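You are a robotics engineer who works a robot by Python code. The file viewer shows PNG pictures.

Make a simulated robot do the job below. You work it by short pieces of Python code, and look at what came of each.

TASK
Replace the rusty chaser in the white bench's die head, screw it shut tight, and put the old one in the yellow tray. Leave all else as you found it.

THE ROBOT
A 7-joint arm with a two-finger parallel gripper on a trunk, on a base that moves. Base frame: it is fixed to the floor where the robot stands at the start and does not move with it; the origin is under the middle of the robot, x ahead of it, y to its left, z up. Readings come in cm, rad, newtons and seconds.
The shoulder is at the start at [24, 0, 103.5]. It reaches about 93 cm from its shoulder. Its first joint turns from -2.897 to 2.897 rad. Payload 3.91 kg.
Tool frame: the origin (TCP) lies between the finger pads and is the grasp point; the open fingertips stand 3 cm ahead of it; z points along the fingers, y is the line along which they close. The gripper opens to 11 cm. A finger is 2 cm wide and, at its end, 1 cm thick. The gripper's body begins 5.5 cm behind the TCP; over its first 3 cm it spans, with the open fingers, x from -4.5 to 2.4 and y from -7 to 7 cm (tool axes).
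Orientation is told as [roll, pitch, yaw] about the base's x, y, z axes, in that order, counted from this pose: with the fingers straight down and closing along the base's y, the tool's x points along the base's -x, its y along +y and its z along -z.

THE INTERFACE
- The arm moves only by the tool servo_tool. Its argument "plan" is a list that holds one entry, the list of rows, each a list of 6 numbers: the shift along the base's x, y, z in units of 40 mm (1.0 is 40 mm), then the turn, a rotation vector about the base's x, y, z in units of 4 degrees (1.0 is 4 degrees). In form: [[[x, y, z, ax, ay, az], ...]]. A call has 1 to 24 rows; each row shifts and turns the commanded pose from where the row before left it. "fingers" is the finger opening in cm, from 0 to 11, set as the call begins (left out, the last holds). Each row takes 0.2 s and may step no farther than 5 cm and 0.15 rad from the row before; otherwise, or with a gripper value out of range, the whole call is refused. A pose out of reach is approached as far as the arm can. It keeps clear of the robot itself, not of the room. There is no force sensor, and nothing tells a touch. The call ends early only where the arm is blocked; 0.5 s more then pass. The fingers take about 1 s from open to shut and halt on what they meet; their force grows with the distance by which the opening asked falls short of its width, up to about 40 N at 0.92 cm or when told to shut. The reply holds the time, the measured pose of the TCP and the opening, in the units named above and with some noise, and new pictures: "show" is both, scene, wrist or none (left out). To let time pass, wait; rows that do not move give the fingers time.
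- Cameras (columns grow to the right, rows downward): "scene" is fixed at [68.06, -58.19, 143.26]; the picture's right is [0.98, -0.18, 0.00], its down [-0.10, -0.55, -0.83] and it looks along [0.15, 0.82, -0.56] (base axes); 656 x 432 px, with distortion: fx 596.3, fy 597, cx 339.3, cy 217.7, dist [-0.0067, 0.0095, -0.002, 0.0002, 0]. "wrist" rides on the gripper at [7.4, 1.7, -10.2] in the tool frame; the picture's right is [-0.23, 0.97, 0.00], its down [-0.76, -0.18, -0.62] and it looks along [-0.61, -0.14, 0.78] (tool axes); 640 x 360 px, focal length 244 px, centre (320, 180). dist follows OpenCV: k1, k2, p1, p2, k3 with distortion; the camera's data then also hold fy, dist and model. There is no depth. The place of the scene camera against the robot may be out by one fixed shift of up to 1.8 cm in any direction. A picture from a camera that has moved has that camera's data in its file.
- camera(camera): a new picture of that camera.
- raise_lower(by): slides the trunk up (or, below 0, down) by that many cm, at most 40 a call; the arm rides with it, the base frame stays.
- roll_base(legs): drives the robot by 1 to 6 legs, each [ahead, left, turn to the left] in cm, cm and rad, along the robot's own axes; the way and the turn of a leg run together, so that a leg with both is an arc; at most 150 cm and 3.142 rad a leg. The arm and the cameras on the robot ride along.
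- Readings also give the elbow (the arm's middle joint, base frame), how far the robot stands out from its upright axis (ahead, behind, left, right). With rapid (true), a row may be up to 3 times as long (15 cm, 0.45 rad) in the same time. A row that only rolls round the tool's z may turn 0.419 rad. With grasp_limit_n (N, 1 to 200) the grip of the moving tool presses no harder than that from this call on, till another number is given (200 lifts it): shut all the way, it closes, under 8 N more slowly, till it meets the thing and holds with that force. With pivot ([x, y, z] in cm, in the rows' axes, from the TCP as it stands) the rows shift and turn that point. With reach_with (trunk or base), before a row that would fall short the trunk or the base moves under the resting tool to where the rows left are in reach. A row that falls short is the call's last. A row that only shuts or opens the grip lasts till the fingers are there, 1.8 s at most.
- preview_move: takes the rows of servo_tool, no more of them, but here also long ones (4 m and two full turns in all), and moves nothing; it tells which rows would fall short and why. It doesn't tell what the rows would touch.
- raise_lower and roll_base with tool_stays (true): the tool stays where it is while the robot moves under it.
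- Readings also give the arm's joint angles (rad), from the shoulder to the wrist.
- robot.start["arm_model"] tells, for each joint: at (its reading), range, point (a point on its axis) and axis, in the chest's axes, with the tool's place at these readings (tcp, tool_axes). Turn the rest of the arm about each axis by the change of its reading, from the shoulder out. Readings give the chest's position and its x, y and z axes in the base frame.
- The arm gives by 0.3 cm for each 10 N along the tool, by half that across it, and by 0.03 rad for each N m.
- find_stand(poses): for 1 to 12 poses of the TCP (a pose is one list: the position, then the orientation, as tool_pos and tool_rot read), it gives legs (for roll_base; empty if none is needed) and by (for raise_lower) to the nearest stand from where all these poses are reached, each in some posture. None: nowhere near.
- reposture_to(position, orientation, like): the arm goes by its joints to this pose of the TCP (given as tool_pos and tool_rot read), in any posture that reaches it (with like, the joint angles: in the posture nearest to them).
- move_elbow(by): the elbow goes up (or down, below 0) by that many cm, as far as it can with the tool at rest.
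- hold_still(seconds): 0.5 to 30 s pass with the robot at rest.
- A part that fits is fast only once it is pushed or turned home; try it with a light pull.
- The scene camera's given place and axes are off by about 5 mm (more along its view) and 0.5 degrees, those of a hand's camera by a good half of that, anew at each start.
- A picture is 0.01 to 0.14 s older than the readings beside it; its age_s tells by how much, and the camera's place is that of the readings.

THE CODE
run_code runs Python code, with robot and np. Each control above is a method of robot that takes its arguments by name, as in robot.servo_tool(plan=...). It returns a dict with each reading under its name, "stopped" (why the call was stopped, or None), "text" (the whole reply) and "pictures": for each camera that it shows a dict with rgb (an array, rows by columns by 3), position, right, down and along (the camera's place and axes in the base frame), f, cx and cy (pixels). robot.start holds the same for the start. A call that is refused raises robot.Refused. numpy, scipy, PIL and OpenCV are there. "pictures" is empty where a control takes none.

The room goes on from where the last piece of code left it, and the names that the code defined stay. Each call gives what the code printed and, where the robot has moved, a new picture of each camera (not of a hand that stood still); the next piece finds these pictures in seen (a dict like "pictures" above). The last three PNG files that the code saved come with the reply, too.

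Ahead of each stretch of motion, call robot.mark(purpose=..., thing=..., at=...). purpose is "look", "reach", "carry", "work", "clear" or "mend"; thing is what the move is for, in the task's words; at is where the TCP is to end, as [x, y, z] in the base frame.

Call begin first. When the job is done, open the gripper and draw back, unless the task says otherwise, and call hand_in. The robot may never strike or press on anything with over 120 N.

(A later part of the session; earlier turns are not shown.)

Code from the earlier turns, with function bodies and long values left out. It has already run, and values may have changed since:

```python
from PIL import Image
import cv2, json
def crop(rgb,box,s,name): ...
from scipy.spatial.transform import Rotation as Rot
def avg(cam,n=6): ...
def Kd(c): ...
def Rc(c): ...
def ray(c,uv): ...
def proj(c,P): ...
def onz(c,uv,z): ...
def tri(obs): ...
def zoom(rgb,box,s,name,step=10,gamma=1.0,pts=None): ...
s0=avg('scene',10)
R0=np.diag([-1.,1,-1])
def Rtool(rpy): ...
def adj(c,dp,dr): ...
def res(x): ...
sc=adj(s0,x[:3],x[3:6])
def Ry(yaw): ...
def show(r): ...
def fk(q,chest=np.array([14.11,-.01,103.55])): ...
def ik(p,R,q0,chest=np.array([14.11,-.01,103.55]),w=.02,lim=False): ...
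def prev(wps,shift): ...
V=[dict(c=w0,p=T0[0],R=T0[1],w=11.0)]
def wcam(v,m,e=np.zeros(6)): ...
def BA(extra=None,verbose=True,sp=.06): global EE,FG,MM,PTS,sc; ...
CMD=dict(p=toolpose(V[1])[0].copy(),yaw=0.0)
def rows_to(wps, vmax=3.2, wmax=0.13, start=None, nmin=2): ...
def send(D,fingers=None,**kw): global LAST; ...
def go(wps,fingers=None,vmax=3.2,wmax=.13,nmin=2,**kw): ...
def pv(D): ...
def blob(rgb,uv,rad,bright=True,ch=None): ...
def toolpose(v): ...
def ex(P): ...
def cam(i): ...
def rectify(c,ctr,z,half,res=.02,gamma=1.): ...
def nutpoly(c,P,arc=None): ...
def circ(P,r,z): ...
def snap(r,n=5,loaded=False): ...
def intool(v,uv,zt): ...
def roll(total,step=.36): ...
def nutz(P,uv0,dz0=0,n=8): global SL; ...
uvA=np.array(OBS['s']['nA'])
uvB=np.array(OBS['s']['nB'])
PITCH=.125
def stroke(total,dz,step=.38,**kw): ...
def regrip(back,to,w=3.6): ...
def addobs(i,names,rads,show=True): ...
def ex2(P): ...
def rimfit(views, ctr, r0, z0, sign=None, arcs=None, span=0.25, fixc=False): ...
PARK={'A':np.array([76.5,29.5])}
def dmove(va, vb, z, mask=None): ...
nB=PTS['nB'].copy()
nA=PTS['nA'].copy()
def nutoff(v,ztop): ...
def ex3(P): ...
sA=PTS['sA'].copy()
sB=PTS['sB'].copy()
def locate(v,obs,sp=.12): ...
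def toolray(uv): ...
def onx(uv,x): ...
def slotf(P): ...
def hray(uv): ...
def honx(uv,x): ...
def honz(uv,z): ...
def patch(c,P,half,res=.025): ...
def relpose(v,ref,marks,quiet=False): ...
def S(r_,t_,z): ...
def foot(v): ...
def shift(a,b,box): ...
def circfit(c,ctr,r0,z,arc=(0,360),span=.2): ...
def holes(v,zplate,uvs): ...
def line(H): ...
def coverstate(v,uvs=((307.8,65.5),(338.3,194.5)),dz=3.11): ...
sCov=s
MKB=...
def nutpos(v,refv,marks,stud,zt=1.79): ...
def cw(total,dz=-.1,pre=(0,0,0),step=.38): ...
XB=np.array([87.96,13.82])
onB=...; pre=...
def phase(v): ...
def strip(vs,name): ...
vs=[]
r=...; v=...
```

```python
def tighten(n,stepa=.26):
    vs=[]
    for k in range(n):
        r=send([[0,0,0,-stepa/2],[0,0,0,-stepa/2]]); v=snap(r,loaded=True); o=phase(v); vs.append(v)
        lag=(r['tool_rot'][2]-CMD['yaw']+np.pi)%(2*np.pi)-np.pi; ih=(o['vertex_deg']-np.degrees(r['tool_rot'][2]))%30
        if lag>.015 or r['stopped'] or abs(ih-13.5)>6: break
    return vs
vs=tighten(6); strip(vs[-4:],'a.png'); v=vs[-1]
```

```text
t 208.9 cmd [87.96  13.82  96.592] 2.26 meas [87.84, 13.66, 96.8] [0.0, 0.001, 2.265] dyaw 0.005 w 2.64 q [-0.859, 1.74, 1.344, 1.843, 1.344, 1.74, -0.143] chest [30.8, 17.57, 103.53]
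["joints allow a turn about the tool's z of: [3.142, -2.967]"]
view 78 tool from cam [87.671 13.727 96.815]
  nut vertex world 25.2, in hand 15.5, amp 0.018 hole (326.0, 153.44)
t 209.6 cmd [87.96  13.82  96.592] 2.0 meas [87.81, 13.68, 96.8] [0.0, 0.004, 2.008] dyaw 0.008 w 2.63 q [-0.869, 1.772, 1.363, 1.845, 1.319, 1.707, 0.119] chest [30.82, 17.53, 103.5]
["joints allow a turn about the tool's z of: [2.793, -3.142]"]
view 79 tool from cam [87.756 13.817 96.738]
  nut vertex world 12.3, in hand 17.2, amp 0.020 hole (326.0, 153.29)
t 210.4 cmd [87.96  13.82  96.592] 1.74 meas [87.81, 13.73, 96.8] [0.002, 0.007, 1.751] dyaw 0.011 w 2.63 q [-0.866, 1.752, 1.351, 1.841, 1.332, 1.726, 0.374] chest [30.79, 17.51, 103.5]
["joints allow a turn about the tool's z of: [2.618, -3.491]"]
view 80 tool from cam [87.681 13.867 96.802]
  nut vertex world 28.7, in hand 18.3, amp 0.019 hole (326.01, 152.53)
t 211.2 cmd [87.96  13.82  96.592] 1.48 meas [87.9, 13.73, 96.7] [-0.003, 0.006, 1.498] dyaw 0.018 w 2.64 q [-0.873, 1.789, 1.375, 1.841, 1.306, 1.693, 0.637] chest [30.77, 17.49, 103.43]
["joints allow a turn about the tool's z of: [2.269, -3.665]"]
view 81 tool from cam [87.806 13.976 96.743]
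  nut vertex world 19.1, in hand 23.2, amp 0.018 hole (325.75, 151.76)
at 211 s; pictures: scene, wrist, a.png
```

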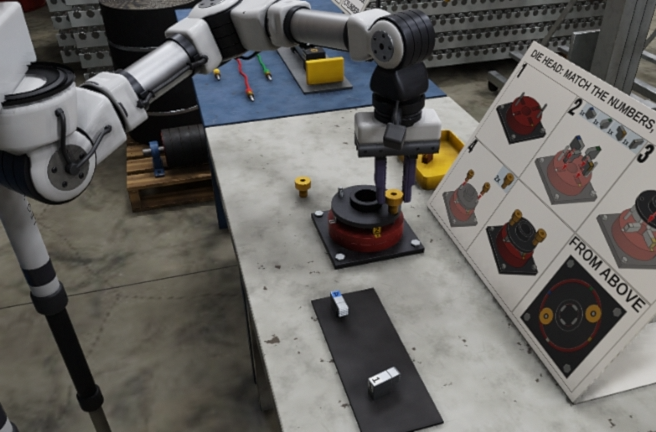

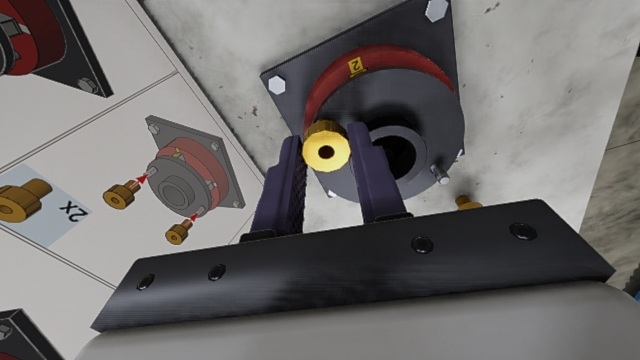

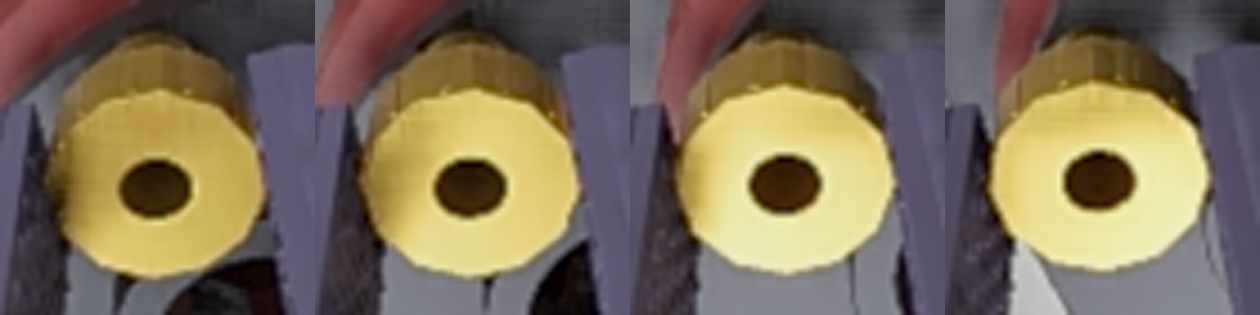

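```python
vs=[V[-1]]
for k in range(2):
    r=send([[0,0,0,-.09],[0,0,0,-.09]]); v=snap(r,loaded=True); o=phase(v); vs.append(v)
    if r['stopped']: break
strip(vs,'a.png'); nutz(nB,uvB,0)
```

```text
t 212.1 cmd [87.96  13.82  96.592] 1.3 meas [87.91, 13.71, 96.69] [-0.002, 0.002, 1.308] dyaw 0.008 w 2.67 q [-0.869, 1.773, 1.363, 1.841, 1.318, 1.709, 0.822] chest [30.78, 17.49, 103.44]
["joints allow a turn about the tool's z of: [2.094, -3.84]"]
view 82 tool from cam [87.667 13.925 96.775]
  nut vertex world 16.7, in hand 1.7, amp 0.020 hole (325.84, 152.02)
t 212.8 cmd [87.96  13.82  96.592] 1.12 meas [87.93, 13.73, 96.7] [-0.002, 0.002, 1.124] dyaw 0.004 w 2.66 q [-0.867, 1.759, 1.353, 1.841, 1.328, 1.721, 1.004] chest [30.79, 17.48, 103.44]
["joints allow a turn about the tool's z of: [1.92, -4.014]"]
view 83 tool from cam [87.791 13.957 96.732]
  nut vertex world 16.6, in hand 12.2, amp 0.011 hole (325.74, 151.55)
hole (393.29, 193.51) rise -0.044 side px -0.01
at 213 s; pictures: scene, wrist, a.png
```

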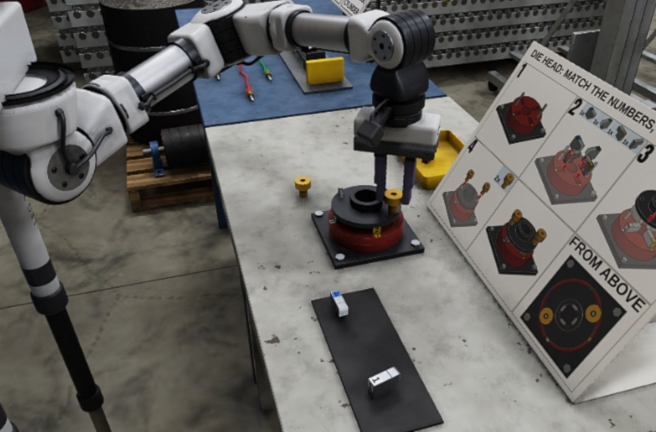

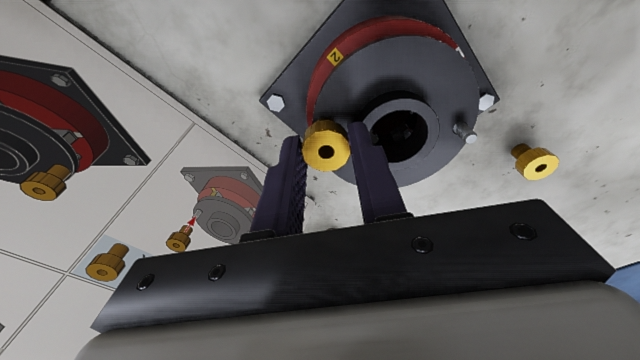

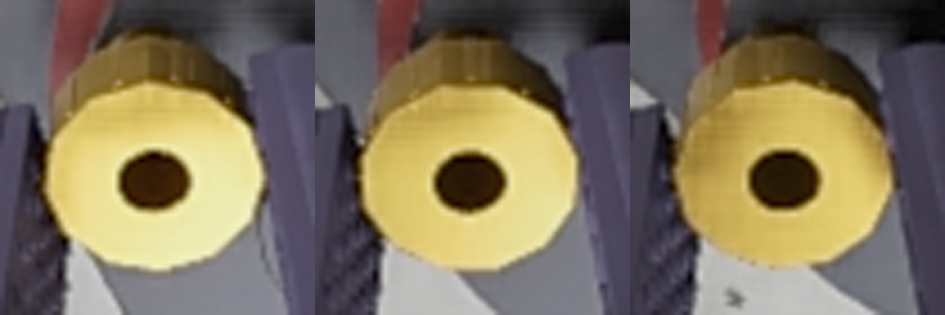

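```python
robot.mark(purpose='clear',thing='second die head nut',at=[87.9,13.8,99.6])
r=send([[0,0,0,0],[0,0,.5,0],[0,0,1.1,.03],[0,0,1.2,.08]],fingers=4.0)
W=[((86,16.5,100.2),1.45),((78,27,98.5),2.15),((76.6,29.45,95.5),2.35),((76.6,29.45,93.8),2.35)]
D=rows_to(W,vmax=2.8,wmax=.14); print(len(D),pv(D))
robot.mark(purpose='reach',thing='first die head nut',at=[76.33,29.5,93.8])
r=send(D); v=snap(r,loaded=True); nutz(nB,uvB,0)
c=wcam(v,MM); uv=proj(c,PARK['A'])[0]; uv=blob(v['c']['rgb'],uv,11,0); uv=blob(v['c']['rgb'],uv,10,0); P=onz(c,uv,89.18); print(uv,P,toolpose(v)[0],nutpoly(c,P))
zoom(v['c']['rgb'],(270,80,390,200),7,'a.png',gamma=.6,pts=[uv])
zoom(np.hstack([s0['rgb'][165:260,315:415],SL['rgb'][165:260,315:415]]),(0,0,200,95),6,'b.png',gamma=.6,step=0)
```

```text
t 214.5 cmd [87.96  13.82  99.392] 1.23 meas [87.65, 13.77, 99.54] [-0.004, 0.003, 1.231] dyaw 0.001 w 4.07 q [-0.864, 1.805, 1.318, 1.815, 1.279, 1.747, 0.902] chest [30.76, 17.49, 103.44]
["joints allow a turn about the tool's z of: [2.094, -4.014]"]
11 every row is in reach
t 217.2 cmd [76.6  29.45 93.8 ] 2.35 meas [76.47, 29.32, 94.08] [0.001, 0.003, 2.342] dyaw -0.008 w 4.07 q [-1.454, 1.787, 1.353, 2.192, 1.265, 1.616, 0.028] chest [30.76, 17.49, 103.45]
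["joints allow a turn about the tool's z of: [2.967, -1.396]"]
view 84 tool from cam [76.261 29.324 94.012]
hole (393.3, 193.43) rise -0.031 side px 0.00
(324.88, 132.54) [76.262 29.558 89.18 ] [76.365 29.322 94.046] {'r': np.float64(1.318), 'off': array([-0.   ,  0.004]), 'amp': np.float64(0.0166), 'vertex_deg': np.float64(0.0)}
at 217 s; pictures: scene, wrist, a.png, b.png
```

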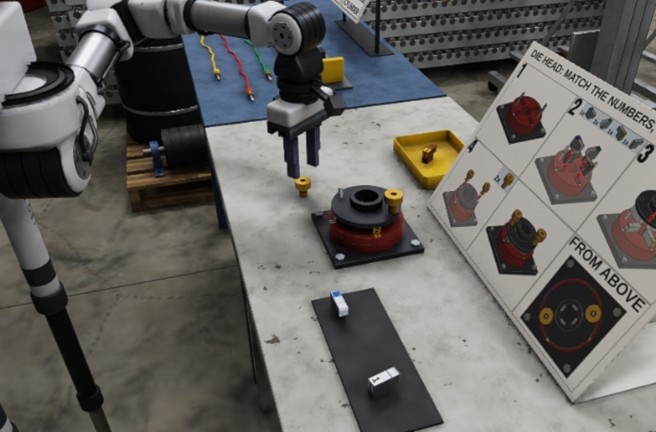

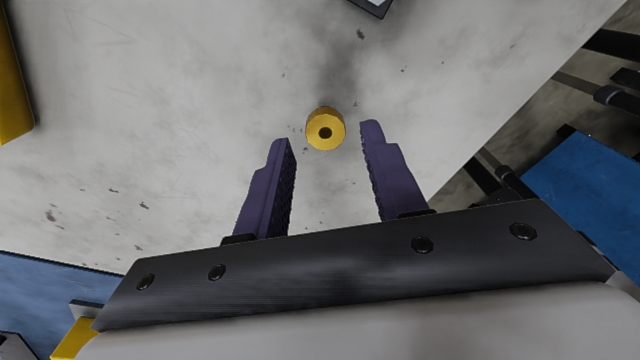

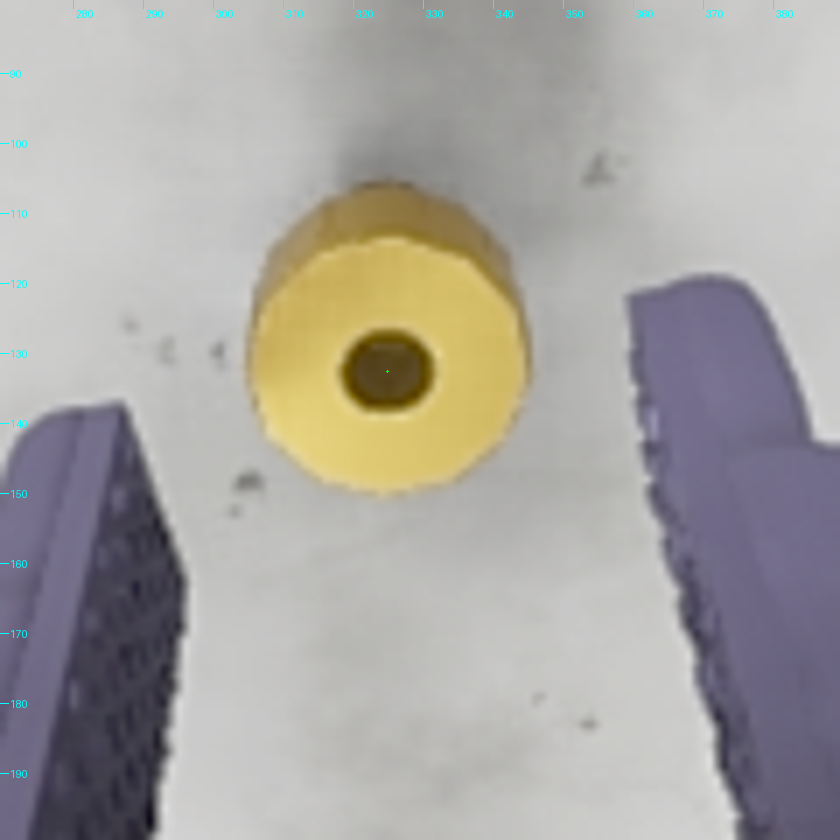

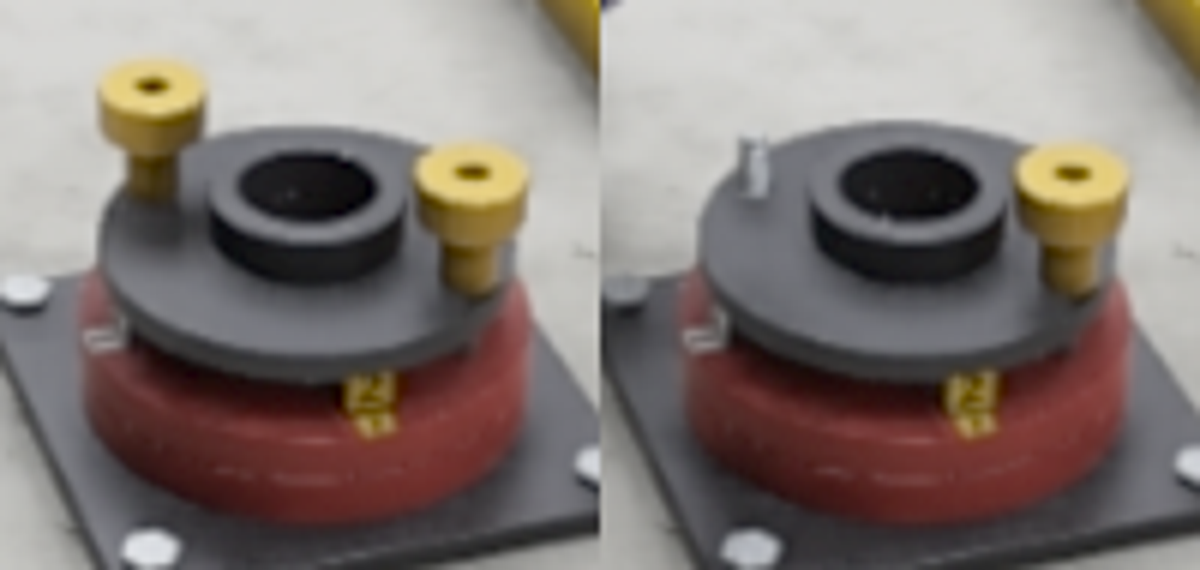

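```python
sNow=avg('scene',12)
def sshift(a,b,box):
    f=lambda s:cv2.GaussianBlur(cv2.resize(np.sqrt(s['rgb'][box[1]:box[3],box[0]:box[2]].astype(np.float32).mean(2)),None,fx=10,fy=10,interpolation=cv2.INTER_CUBIC),(0,0),3)
    g=lambda x:np.hypot(*np.gradient(x)).astype(np.float32)
    A=g(f(a));B=g(f(b)); m=cv2.matchTemplate(B,A[20:-20,20:-20],cv2.TM_CCOEFF_NORMED); j,i=np.unravel_index(m.argmax(),m.shape); return float((i-20)/10),float((j-20)/10),round(float(m.max()),2)
BX=dict(bore=(351,186,381,205),far=(352,181,380,191),left=(327,199,338,217),front=(348,219,372,232),bolt=(332,249,348,263))
for n,b in BX.items(): print(n,'after placing',sshift(s0,sCov,b),'now',sshift(s0,sNow,b))
zoom(np.vstack([s0['rgb'][172:238,322:408],sNow['rgb'][172:238,322:408]]),(0,0,86,132),9,'a.png',gamma=.55,step=0)
zoom(V[83]['c']['rgb'],(290,0,520,200),5,'b.png',gamma=.6)
```

```text
bore after placing (-0.3, -0.1, 0.98) now (0.3, -0.3, 0.96)
far after placing (-0.4, -0.1, 0.99) now (-0.6, -0.7, 0.95)
left after placing (-0.3, 0.1, 0.87) now (0.0, -0.3, 0.91)
front after placing (-0.4, -0.1, 0.95) now (0.9, 0.0, 0.98)
bolt after placing (0.0, 0.0, 0.98) now (0.0, 0.0, 0.97)
at 217 s; pictures: a.png, b.png
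```

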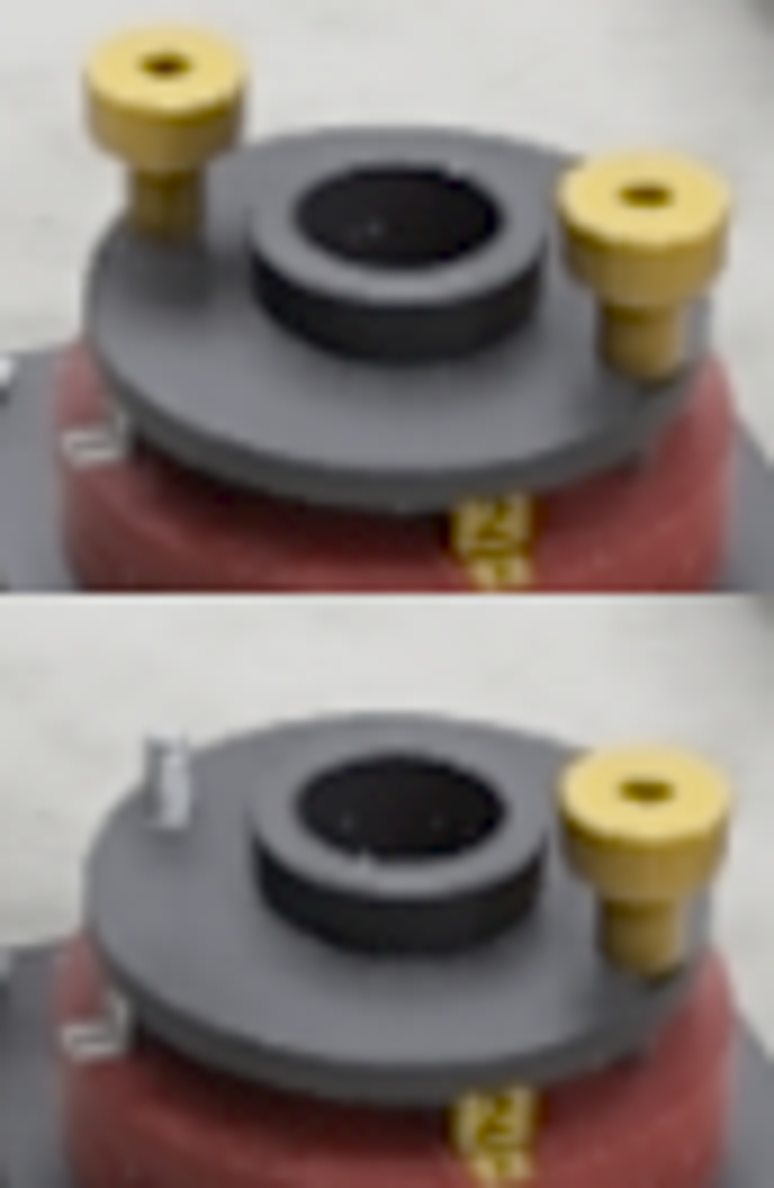

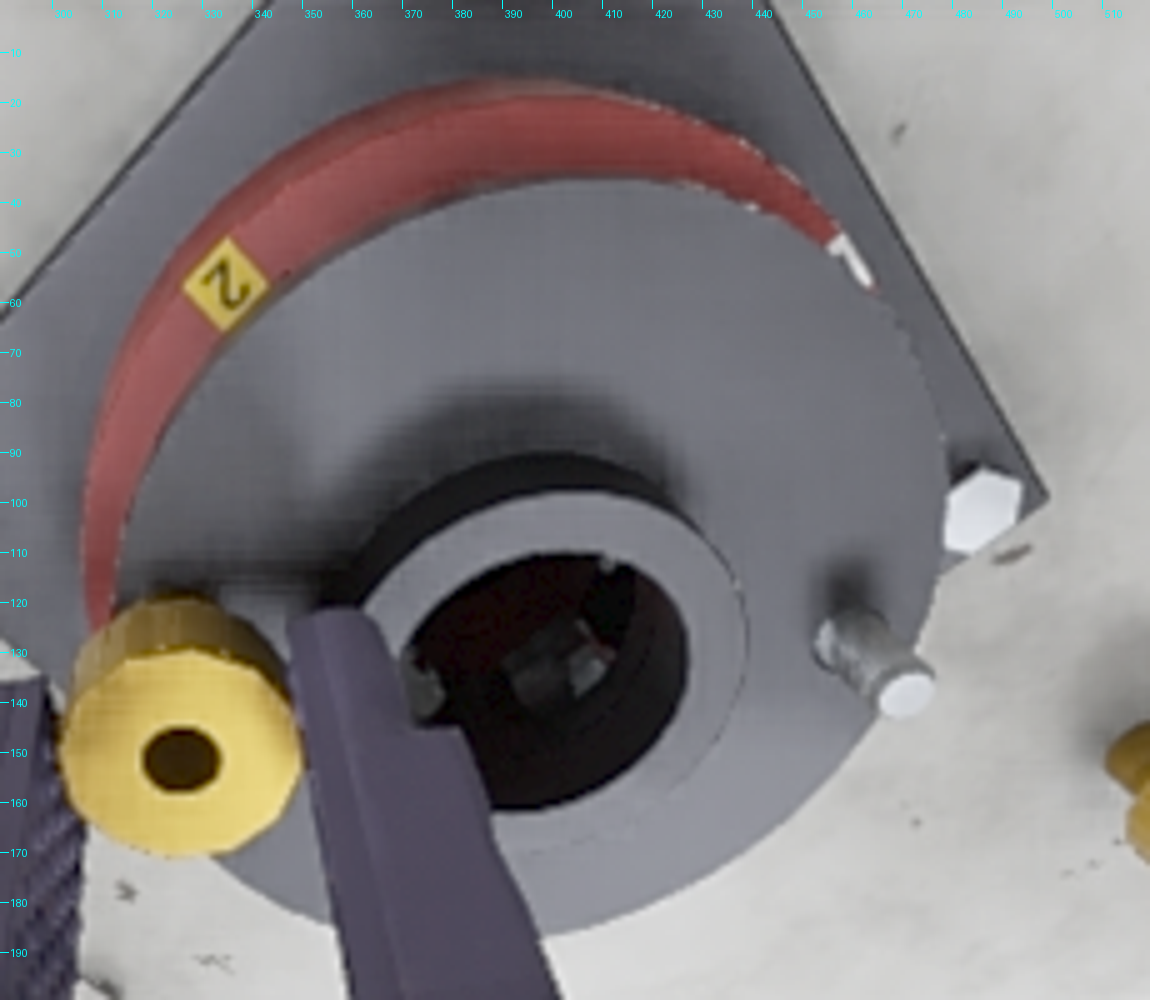

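```python
p,R=toolpose(v); T=CMD['p']+np.r_[(P-p)[:2]*.75,0]; T[2]=90.8
robot.mark(purpose='reach',thing='first die head nut',at=[P[0],P[1],90.98])
r=go([(T,2.36)],vmax=1.4,fingers=3.6); v=snap(r,loaded=True)
c=wcam(v,MM); p,R=toolpose(v); uv=blob(v['c']['rgb'],(326.6,153.8),12,0); uv=blob(v['c']['rgb'],uv,12,0); P=onz(c,uv,89.18); print(uv,P-p,nutpoly(c,P))
off=(P-p)[:2]
if np.linalg.norm(off)<.3:
    robot.mark(purpose='work',thing='first die head nut',at=[P[0],P[1],90.98])
    r=send([[*off*.8,0,0],[0,0,0,0],[0,0,0,0]] if np.linalg.norm(off)>.09 else [[0,0,0,0]],fingers=0); v=snap(r,loaded=True); nutoff(v,0); ztA=toolpose(v)[0][2]-89.18; print(ztA)
    if 2.5<r['gripper_width']<2.8:
        p=CMD['p'].copy()
        W=[((p[0],p[1],94.5),2.9),((77.3,27.7,98.6),3.65),((80.3,20.8,100.1),4.7),((81.1,19.3,99.6),5.05),((81.1,19.3,98.65),5.05)]
        D=rows_to(W,vmax=2.4,wmax=.147); print(len(D),pv(D))
        robot.mark(purpose='carry',thing='first die head nut onto its stud',at=[80.92,19.2,97.3])
        r=send(D); v=snap(r,loaded=True); s=avg('scene',6); nutoff(v,0)
        zoom(v['c']['rgb'],(180,10,480,230),4,'a.png',gamma=.6,pts=proj(wcam(v,MM),list(PTS.values())))
        zoom(s['rgb'],(305,145,375,215),12,'b.png',gamma=.6)
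```

```text
t 218.6 cmd [76.522 29.627 90.8  ] 2.36 meas [76.4, 29.65, 90.87] [0.0, 0.003, 2.353] dyaw -0.007 w 3.56 q [-1.461, 1.752, 1.422, 2.215, 1.335, 1.576, 0.021] chest [30.76, 17.49, 103.45]
["joints allow a turn about the tool's z of: [2.967, -1.92]"]
view 85 tool from cam [76.212 29.86  90.928]
(329.37, 152.18) [-0.056 -0.22  -1.719] {'r': np.float64(1.319), 'off': array([-0.001,  0.008]), 'amp': np.float64(0.0192), 'vertex_deg': np.float64(0.8)}
t 219.3 cmd [76.478 29.451 90.8  ] 2.36 meas [76.39, 29.35, 91.02] [0.001, 0.002, 2.359] dyaw -0.001 w 2.65 q [-1.457, 1.756, 1.422, 2.22, 1.333, 1.573, 0.003] chest [30.76, 17.49, 103.45]
["joints allow a turn about the tool's z of: [2.967, -1.92]"]
view 86 tool from cam [76.101 29.456 91.145]
hole (326.78, 155.43) off [-0.077  0.076]
1.9025114790330804
21 every row is in reach
t 223.9 cmd [81.1  19.3  98.65] 5.05 meas [80.95, 19.29, 98.54] [-0.003, -0.001, -1.234] dyaw -0.001 w 2.65 q [-1.154, 1.939, 1.349, 2.056, 1.143, 1.585, -2.854] chest [30.83, 17.53, 103.51]
["joints allow a turn about the tool's z of: [5.934, -0.175]"]
view 87 tool from cam [81.031 19.344 98.761]
hole (327.3, 155.46) off [ 0.061 -0.105]
at 224 s; pictures: scene, wrist, a.png, b.png
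```

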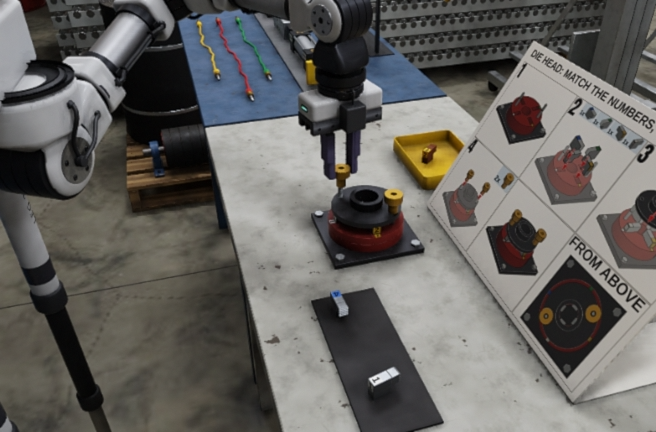

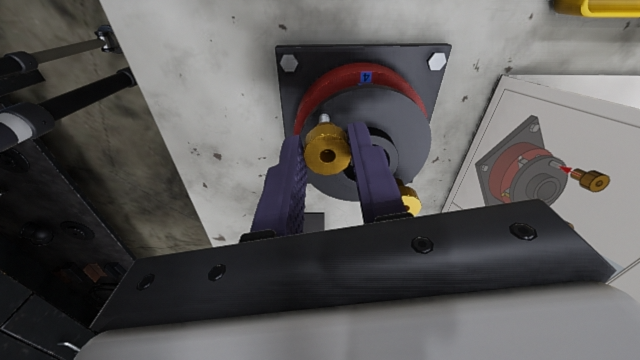

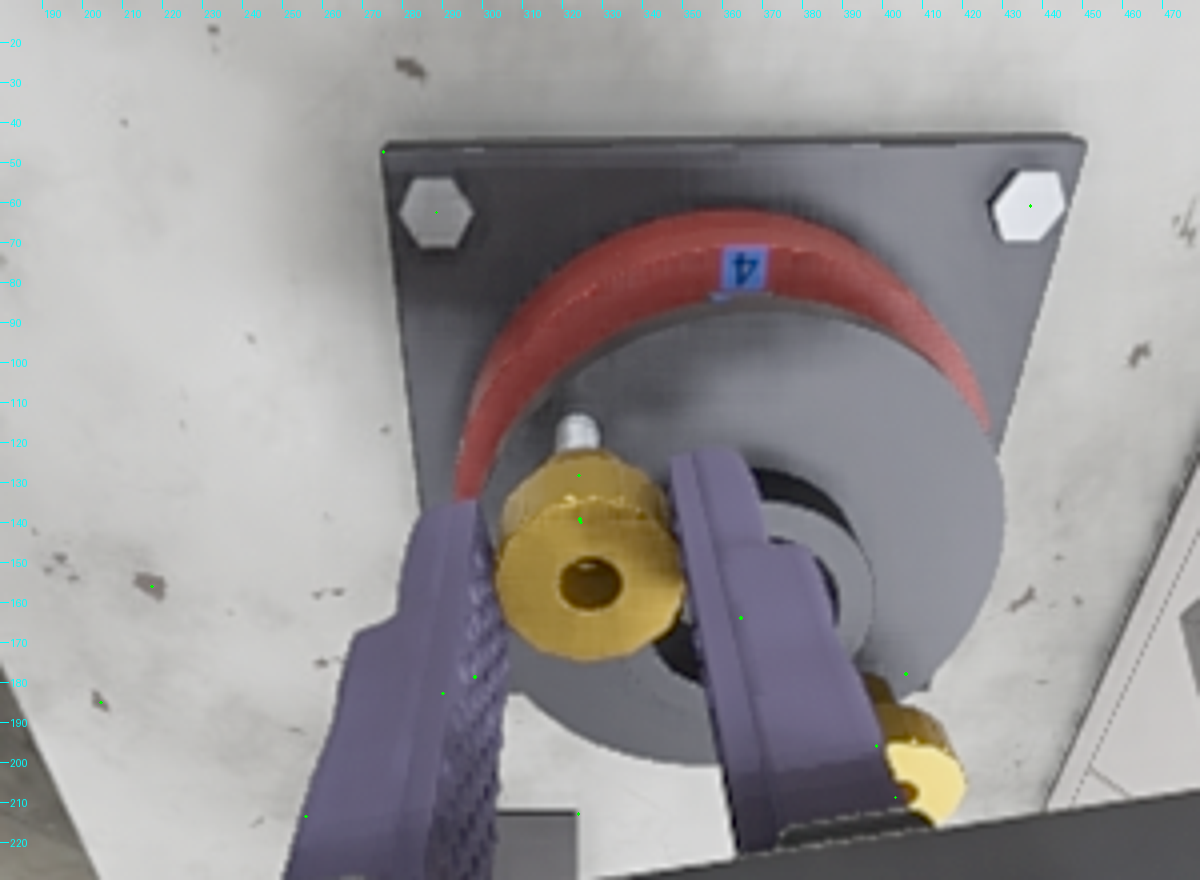

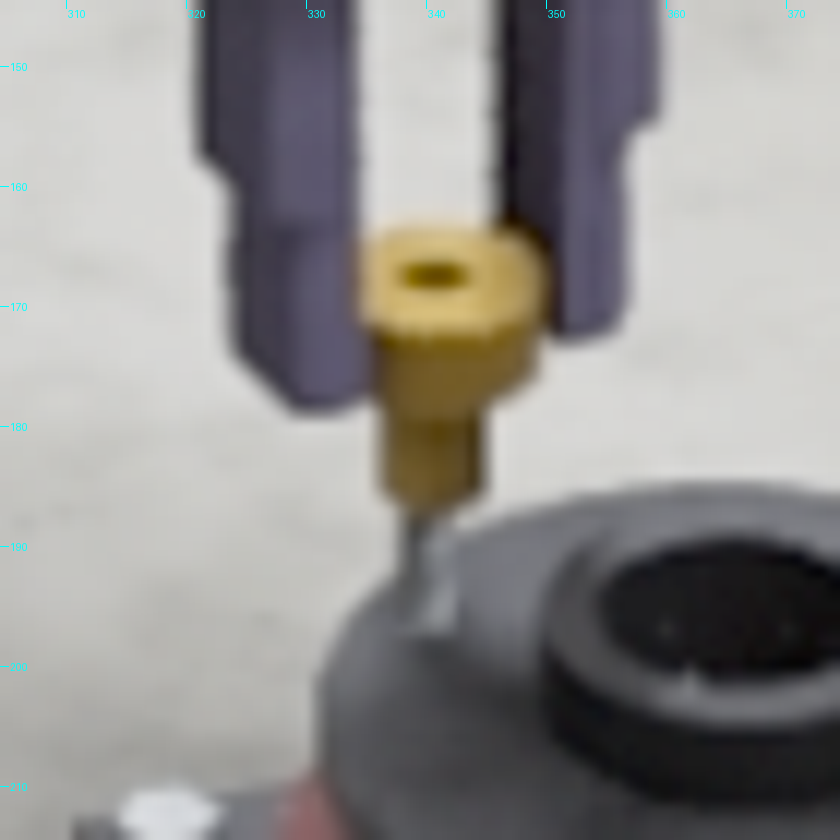

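```python
V[6]['e']=EE[6]; c6=cam(6)
MKA=[(PTS['b0'],.8),(PTS['b3'],.8),(PTS['c1'],1.2),(PTS['c2'],.9),(onz(c6,(271,36.5),86.13),1.0),(onz(c6,(366,75),89.72),.42),(onz(c6,(457.5,152.5),86.13),1.0),(onz(c6,(203,175),86.13),1.0)]
def nuttri(v,suv=None):
    p,R=relpose(v,V[6],MKA); uv=blob(v['c']['rgb'],(326.8,154.3),13,0); uv=blob(v['c']['rgb'],uv,12,0); c=wcam(v,MM,v['e'])
    if suv is None:
        s=avg('scene',8); global SL; SL=s; g=proj(sc,onz(c,uv,p[2]-1.8))[0]; suv=blob(s['rgb'],g,4,0); suv=blob(s['rgb'],suv,4,0)
    P,e=tri([(c,uv),(sc,suv)]); print('top-stud',(P-sA)[:2],'rise %.2f'%(P[2]-94.98),'zt %.2f'%(p[2]-P[2]),e); return (P-sA)[:2],P[2]-94.98
BA_=np.mean([nuttri(V[11],(339.88,176.36))[0],nuttri(V[10],(339.98,176.95))[0],nuttri(V[8],(339.92,177.55))[0]],0)
d,rise=nuttri(v); print('net',d-BA_)
```

```text
hand [80.917 19.168 97.278] rpy [ 0.001  0.003 -1.231] n 7 cc [0.98 0.99 1.   0.99 0.99 0.98 0.99] rms px 0.06
top-stud [ 0.014 -0.003] rise 0.42 zt 1.88 [array([-0.1, -0. ]), array([ 0., -0.])]
hand [80.921 19.156 97.095] rpy [-0.001  0.004 -1.23 ] n 7 cc [0.98 0.99 1.   0.99 0.99 0.97 0.99] rms px 0.08
top-stud [ 0.023 -0.018] rise 0.33 zt 1.79 [array([-0., -0.]), array([-0., -0.])]
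hand [80.936 19.114 96.963] rpy [ 0.001 -0.007 -1.226] n 7 cc [0.98 0.99 1.   0.99 0.99 0.97 0.99] rms px 0.05
top-stud [0.018 0.003] rise 0.21 zt 1.77 [array([-0., -0.]), array([-0., -0.])]
hand [81.02  19.292 98.673] rpy [-0.002  0.001 -1.231] n 8 cc [0.98 1.   1.   0.99 0.98 0.97 0.96 0.98] rms px 0.07
top-stud [0.156 0.011] rise 1.93 zt 1.77 [array([-0.1, -0. ]), array([ 0., -0.])]
net [0.138 0.017]
at 224 s; pictures: none, as the robot has not moved
```

```python
r=send([[-.08,-.01,-.08,0],[-.04,0,-.07,0]]); v=snap(r,loaded=True); d,rise=nuttri(v); net=d-BA_; print('net',net)
if np.linalg.norm(net)<.11:
    r=send([[*(-net*.7),-.06,0],[0,0,-.2,0],[0,0,-.3,0],[0,0,-.22,0]]); v=snap(r,loaded=True); d,rise=nuttri(v); print('net',d-BA_)
    if rise<1.25:
        r=send([[0,0,-.25,0],[0,0,-.3,0],[0,0,-(rise-.5+.22-.55),0]]); v=snap(r,loaded=True); d,rise=nuttri(v); print('net',d-BA_)
zoom(SL['rgb'],(305,145,375,215),12,'b.png',gamma=.6)
```

```text
t 224.4 cmd [80.98 19.29 98.5 ] 5.05 meas [80.9, 19.19, 98.51] [-0.001, 0.001, -1.236] dyaw -0.003 w 2.65 q [-1.157, 1.939, 1.349, 2.059, 1.143, 1.583, -2.854] chest [30.8, 17.52, 103.51]
["joints allow a turn about the tool's z of: [5.934, -0.175]"]
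view 88 tool from cam [80.995 19.372 98.591]
hand [80.906 19.286 98.657] rpy [-0.002  0.002 -1.232] n 8 cc [0.99 0.99 1.   0.99 0.98 0.98 0.95 0.98] rms px 0.05
top-stud [0.058 0.004] rise 1.91 zt 1.77 [array([0.1, 0. ]), array([-0.1,  0. ])]
net [0.039 0.01 ]
t 225.6 cmd [80.952 19.283 97.72 ] 5.05 meas [80.83, 19.14, 97.87] [-0.001, -0.001, -1.234] dyaw -0.001 w 2.65 q [-1.155, 1.932, 1.365, 2.07, 1.155, 1.571, -2.859] chest [30.8, 17.52, 103.51]
["joints allow a turn about the tool's z of: [5.934, -0.175]"]
view 89 tool from cam [80.905 19.319 97.956]
hand [80.882 19.246 97.841] rpy [-0.002  0.    -1.232] n 8 cc [0.98 0.99 1.   0.99 0.98 0.97 0.77 0.98] rms px 0.15
top-stud [ 0.026 -0.033] rise 1.10 zt 1.76 [array([-0., -0.]), array([-0., -0.])]
net [ 0.007 -0.026]
t 226.5 cmd [80.952 19.283 96.903] 5.05 meas [80.93, 19.38, 97.26] [0.005, -0.001, -1.234] dyaw -0.001 w 2.65 q [-1.159, 1.927, 1.375, 2.082, 1.171, 1.557, -2.864] chest [30.79, 17.52, 103.53]
["joints allow a turn about the tool's z of: [5.934, -0.175]"]
view 90 tool from cam [80.887 19.327 97.283]
hand [80.855 19.287 97.271] rpy [ 0.005 -0.    -1.231] n 7 cc [0.98 0.99 1.   1.   0.99 0.95 0.99] rms px 0.05
top-stud [ 0.021 -0.01 ] rise 0.49 zt 1.80 [array([0.1, 0. ]), array([-0., -0.])]
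net [ 0.002 -0.004]
at 227 s; pictures: scene, wrist, b.png
```

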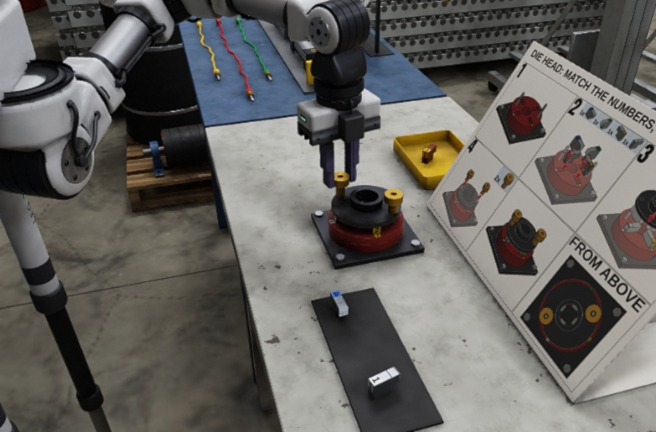

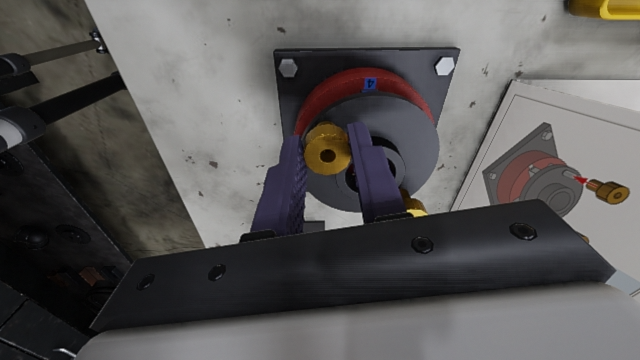

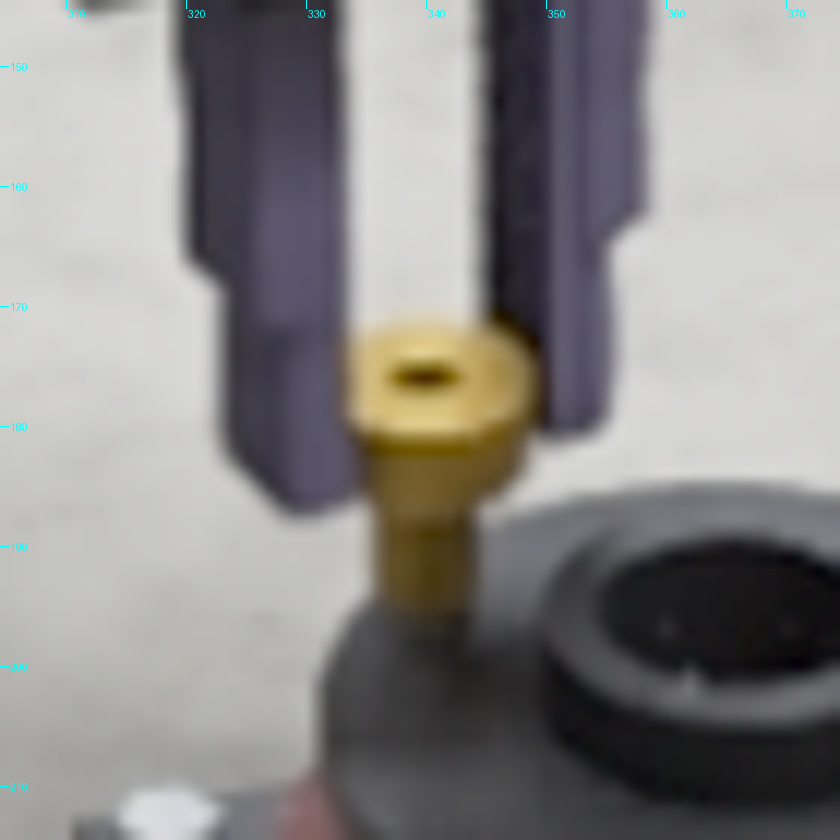

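```python
robot.mark(purpose='work',thing='first die head nut',at=[80.92,19.2,96.8])
XA=np.array([80.99,19.25]); onA=0
for k in range(4):
    if k==0: r=send(np.vstack([[*(XA-CMD['p'][:2]),0,-.1],roll(-5.66,.34)]))
    else: r=cw(5.76)
    onA+=5.76/2/np.pi; v=snap(r,loaded=True); phase(v)
    if r['stopped']: break
    # the last return only goes as far as the closing turn needs
    back=5.76 if k<3 else np.radians(270)
    r=regrip(back,(*XA,96.68+.5-onA*PITCH)); v=snap(r,loaded=True); nutoff(v,0)
    if k<3:
        rise=nutz(nA,uvA,.5-onA*PITCH); print('turns',onA,'expected',.5-onA*PITCH)
        if abs(rise-(.5-onA*PITCH))>.05 or r['stopped']: break
s=avg('scene',8)
for n,b in BX.items(): print(n,sshift(s0,s,b))
zoom(s['rgb'],(315,160,415,240),10,'b.png',gamma=.6)
zoom(v['c']['rgb'],(270,90,390,210),7,'a.png',gamma=.6)
```

```text
t 230.7 cmd [80.99  19.25  96.903] -0.71 meas [80.82, 19.22, 97.1] [-0.001, 0.003, -0.711] dyaw -0.001 w 2.65 q [-1.1, 1.712, 1.264, 2.08, 1.29, 1.766, 2.824] chest [30.78, 17.53, 103.47]
["joints allow a turn about the tool's z of: [0.175, -2.967]"]
view 91 tool from cam [80.949 19.298 97.23 ]
  nut vertex world 4.4, in hand 15.1, amp 0.019 hole (326.99, 155.55)
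t 235.2 cmd [80.99  19.25  97.065] 5.05 meas [80.93, 19.27, 97.2] [0.002, -0.004, -1.232] dyaw 0.001 w 3.68 q [-1.166, 1.965, 1.398, 2.084, 1.148, 1.517, -2.852] chest [30.8, 17.52, 103.56]
["joints allow a turn about the tool's z of: [5.934, -0.175]"]
view 92 tool from cam [80.869 19.217 97.162]
hole (327.11, 153.68) off [0.047 0.009]
hole (339.89, 176.68) rise 0.372 side px -0.01
turns 0.9167324722093171 expected 0.38540844097383536
t 239.7 cmd [80.99  19.25  96.965] -0.71 meas [80.87, 19.16, 97.06] [-0.003, 0.0, -0.718] dyaw -0.008 w 2.65 q [-1.107, 1.735, 1.278, 2.079, 1.278, 1.742, 2.836] chest [30.8, 17.49, 103.5]
["joints allow a turn about the tool's z of: [0.175, -2.793]"]
view 93 tool from cam [80.952 19.273 97.095]
  nut vertex world 3.6, in hand 14.6, amp 0.020 hole (326.69, 153.86)
t 244.0 cmd [80.99  19.25  96.951] 5.05 meas [80.83, 19.12, 97.04] [-0.002, 0.002, -1.233] dyaw 0.000 w 3.66 q [-1.155, 1.936, 1.384, 2.08, 1.161, 1.55, -2.861] chest [30.74, 17.47, 103.49]
["joints allow a turn about the tool's z of: [5.934, -0.175]"]
view 94 tool from cam [80.971 19.189 97.185]
hole (328.31, 153.18) off [0.097 0.056]
hole (339.83, 177.24) rise 0.274 side px -0.07
turns 1.8334649444186342 expected 0.27081688194767073
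t 248.6 cmd [80.99  19.25  96.851] -0.71 meas [80.77, 19.3, 96.81] [-0.001, 0.0, -0.718] dyaw -0.008 w 2.66 q [-1.098, 1.709, 1.264, 2.082, 1.293, 1.766, 2.827] chest [30.81, 17.52, 103.4]
["joints allow a turn about the tool's z of: [0.175, -2.967]"]
view 95 tool from cam [81.016 19.293 96.899]
  nut vertex world 2.9, in hand 13.9, amp 0.020 hole (326.71, 154.35)
t 252.9 cmd [80.99  19.25  96.836] 5.05 meas [80.69, 19.29, 97.0] [0.002, -0.001, -1.238] dyaw -0.005 w 3.66 q [-1.164, 1.955, 1.396, 2.086, 1.154, 1.525, -2.852] chest [30.72, 17.61, 103.58]
["joints allow a turn about the tool's z of: [5.934, -0.175]"]
view 96 tool from cam [80.688 19.219 97.078]
hole (328.71, 153.84) off [0.134 0.013]
hole (339.83, 177.92) rise 0.156 side px -0.08
turns 2.7501974166279513 expected 0.1562253229215061
t 257.3 cmd [80.99  19.25  96.736] -0.71 meas [80.75, 19.24, 96.88] [-0.004, -0.001, -0.716] dyaw -0.006 w 2.64 q [-1.094, 1.682, 1.253, 2.084, 1.309, 1.785, 2.82] chest [30.72, 17.59, 103.59]
["joints allow a turn about the tool's z of: [0.175, -3.316]"]
view 97 tool from cam [80.9   19.18  96.888]
  nut vertex world 3.1, in hand 14.0, amp 0.019 hole (326.7, 153.89)
t 261.0 cmd [80.99  19.25  96.722] 4.002 meas [80.7, 19.2, 96.8] [0.003, -0.003, -2.286] dyaw -0.005 w 3.63 q [-1.154, 1.897, 1.367, 2.086, 1.187, 1.576, -1.822] chest [30.72, 17.46, 103.52]
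["joints allow a turn about the tool's z of: [4.887, -1.222]"]
view 98 tool from cam [80.823 19.211 96.907]
hole (328.75, 151.39) off [ 0.21  -0.018]
bore (0.2, -0.1, 0.92)
far (1.0, -0.4, 0.75)
left (0.2, 0.0, 0.95)
front (-0.1, -0.1, 0.42)
bolt (0.1, 0.1, 0.93)
at 261 s; pictures: scene, wrist, b.png, a.png
```

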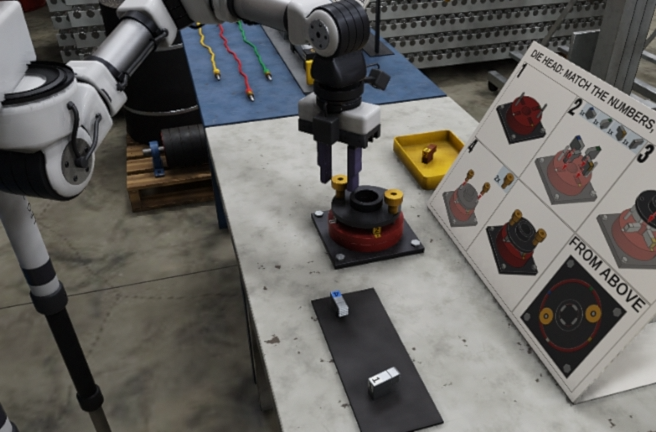

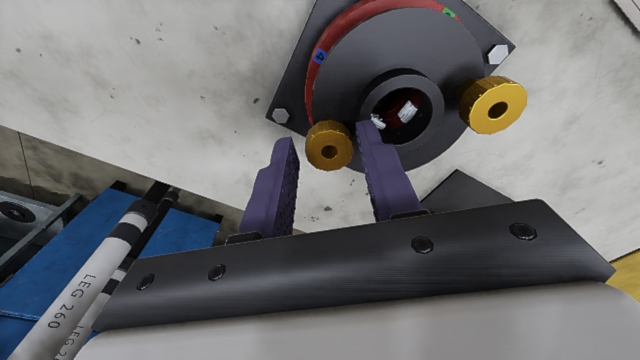

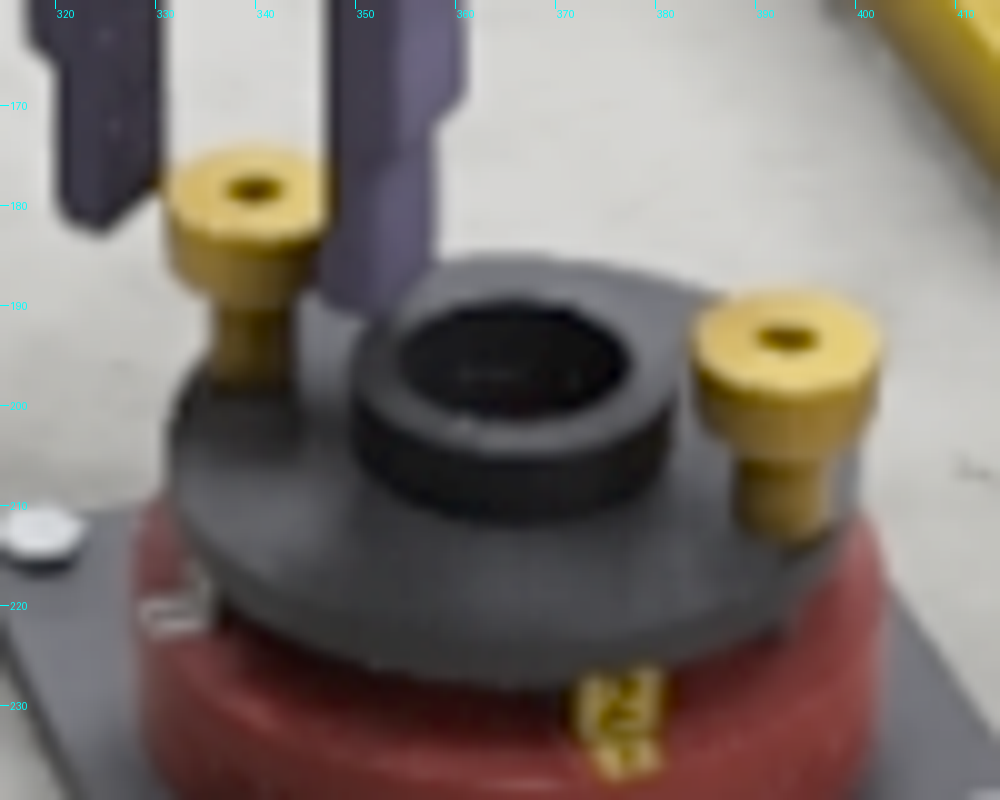

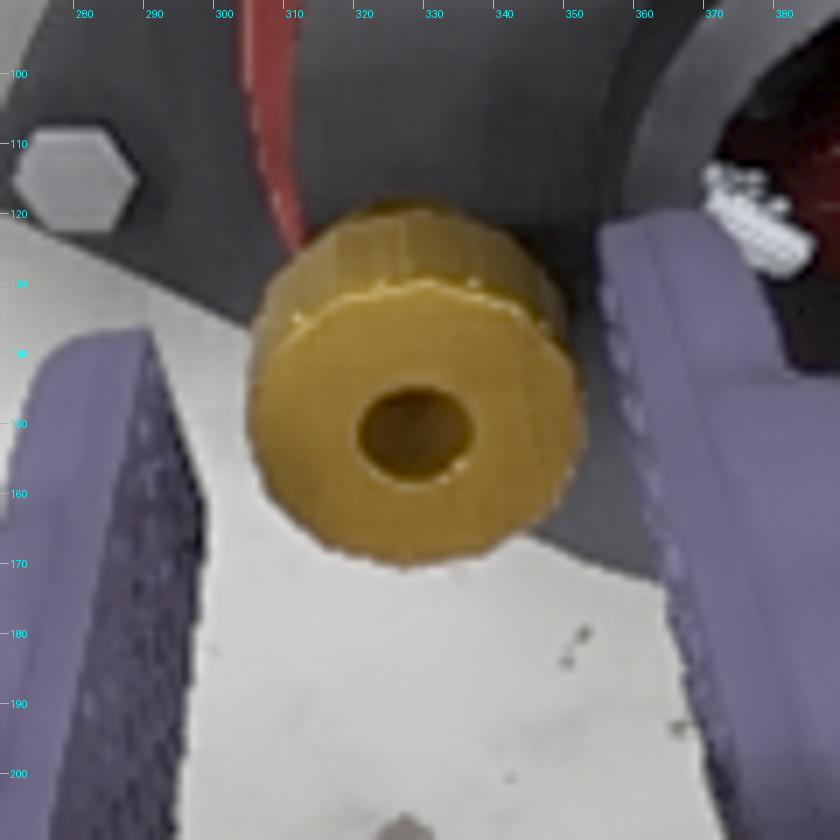

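```python
r=cw(2.1,dz=-.05,pre=(.16,-.01,-.04),step=.3); v=snap(r,loaded=True); o=phase(v); vs=[v]
ih=(o['vertex_deg']-np.degrees(r['tool_rot'][2]))%30
if abs(ih-14)<6: vs+=tighten(7)
strip(vs[-4:],'a.png')
```

```text
t 263.7 cmd [81.15  19.24  96.632] 1.902 meas [80.98, 19.17, 96.93] [0.002, 0.004, 1.912] dyaw 0.010 w 2.64 q [-1.115, 1.759, 1.299, 2.082, 1.267, 1.707, 0.216] chest [30.74, 17.56, 103.51]
["joints allow a turn about the tool's z of: [2.793, -3.316]"]
view 99 tool from cam [80.685 19.236 96.931]
  nut vertex world 9.8, in hand 20.2, amp 0.015 hole (325.95, 152.17)
at 264 s; pictures: scene, wrist, a.png
```

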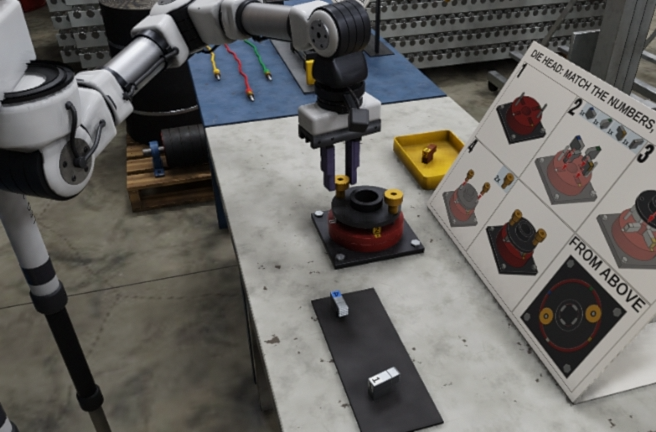

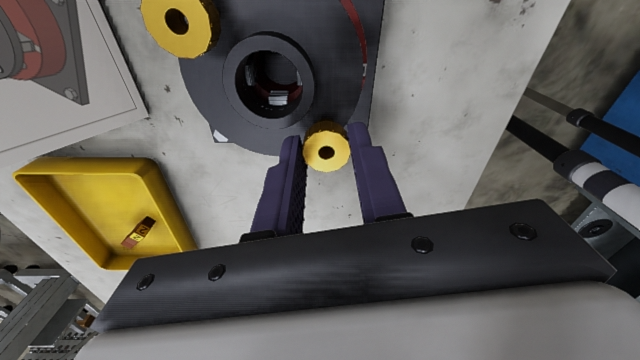

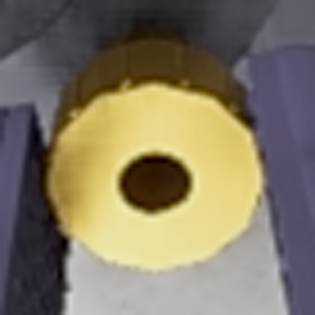

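```python
vs=[V[-1]]; last=o['vertex_deg']; still=0
for k in range(6):
    r=send([[0,0,0,-.09],[0,0,0,-.09]]); v=snap(r,loaded=True); o=phase(v); vs.append(v)
    mv=(last-o['vertex_deg']+8)%30-8; last=o['vertex_deg']; print('  nut moved %.1f deg of 10.3'%mv)
    still=still+1 if mv<3 else 0
    if still>=2 or r['stopped']: break
strip(vs[-4:],'a.png'); nutz(nA,uvA,0); nutz(nB,uvB,0)
for n,b in BX.items(): print(n,sshift(s0,SL,b))
```

```text
t 264.4 cmd [81.15  19.24  96.632] 1.722 meas [80.98, 19.19, 96.93] [0.0, 0.004, 1.735] dyaw 0.013 w 2.63 q [-1.11, 1.742, 1.288, 2.082, 1.278, 1.724, 0.389] chest [30.76, 17.56, 103.51]
["joints allow a turn about the tool's z of: [2.618, -3.491]"]
view 100 tool from cam [80.804 19.334 96.777]
  nut vertex world 1.8, in hand 22.4, amp 0.012 hole (325.97, 151.98)
  nut moved 8.0 deg of 10.3
t 265.1 cmd [81.15  19.24  96.632] 1.542 meas [80.99, 19.19, 96.93] [0.001, -0.001, 1.555] dyaw 0.013 w 2.64 q [-1.119, 1.777, 1.307, 2.082, 1.26, 1.693, 0.576] chest [30.75, 17.58, 103.53]
["joints allow a turn about the tool's z of: [2.443, -3.665]"]
view 101 tool from cam [80.736 19.315 96.844]
  nut vertex world 22.6, in hand 23.5, amp 0.012 hole (325.98, 151.9)
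  nut moved 9.2 deg of 10.3
t 265.8 cmd [81.15  19.24  96.632] 1.362 meas [81.0, 19.22, 96.92] [0.0, 0.0, 1.368] dyaw 0.006 w 2.64 q [-1.114, 1.756, 1.297, 2.082, 1.274, 1.712, 0.757] chest [30.74, 17.58, 103.53]
["joints allow a turn about the tool's z of: [2.269, -3.84]"]
view 102 tool from cam [80.819 19.374 96.826]
  nut vertex world 12.1, in hand 23.6, amp 0.017 hole (325.81, 151.4)
  nut moved 10.5 deg of 10.3
t 266.5 cmd [81.15  19.24  96.632] 1.182 meas [81.0, 19.19, 96.92] [-0.001, 0.0, 1.184] dyaw 0.002 w 2.7 q [-1.107, 1.735, 1.286, 2.082, 1.285, 1.733, 0.935] chest [30.75, 17.57, 103.53]
["joints allow a turn about the tool's z of: [2.094, -4.014]"]
view 103 tool from cam [80.931 19.456 96.819]
  nut vertex world 13.3, in hand 5.4, amp 0.027 hole (325.97, 151.92)
  nut moved -1.2 deg of 10.3
t 267.2 cmd [81.15  19.24  96.632] 1.002 meas [81.01, 19.19, 96.93] [0.0, 0.002, 1.006] dyaw 0.004 w 2.65 q [-1.117, 1.775, 1.306, 2.08, 1.26, 1.695, 1.124] chest [30.73, 17.55, 103.54]
["joints allow a turn about the tool's z of: [1.92, -2.443]"]
view 104 tool from cam [80.751 19.377 96.98 ]
  nut vertex world 6.7, in hand 8.9, amp 0.022 hole (325.95, 151.71)
  nut moved 6.6 deg of 10.3
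t 267.9 cmd [81.15  19.24  96.632] 0.822 meas [81.11, 19.2, 96.73] [0.0, 0.0, 0.831] dyaw 0.009 w 2.66 q [-1.112, 1.756, 1.295, 2.079, 1.272, 1.716, 1.295] chest [30.73, 17.55, 103.54]
["joints allow a turn about the tool's z of: [1.745, -4.363]"]
view 105 tool from cam [81.069 19.401 96.76 ]
  nut vertex world 10.6, in hand 22.9, amp 0.011 hole (325.79, 150.57)
  nut moved -3.9 deg of 10.3
hole (339.58, 178.92) rise -0.017 side px -0.33
hole (393.18, 193.42) rise -0.029 side px -0.12
bore (0.2, -0.1, 0.92)
far (1.0, -0.2, 0.82)
left (0.2, -0.1, 0.94)
front (0.9, 0.0, 0.67)
bolt (0.1, 0.2, 0.9)
at 268 s; pictures: scene, wrist, a.png
```

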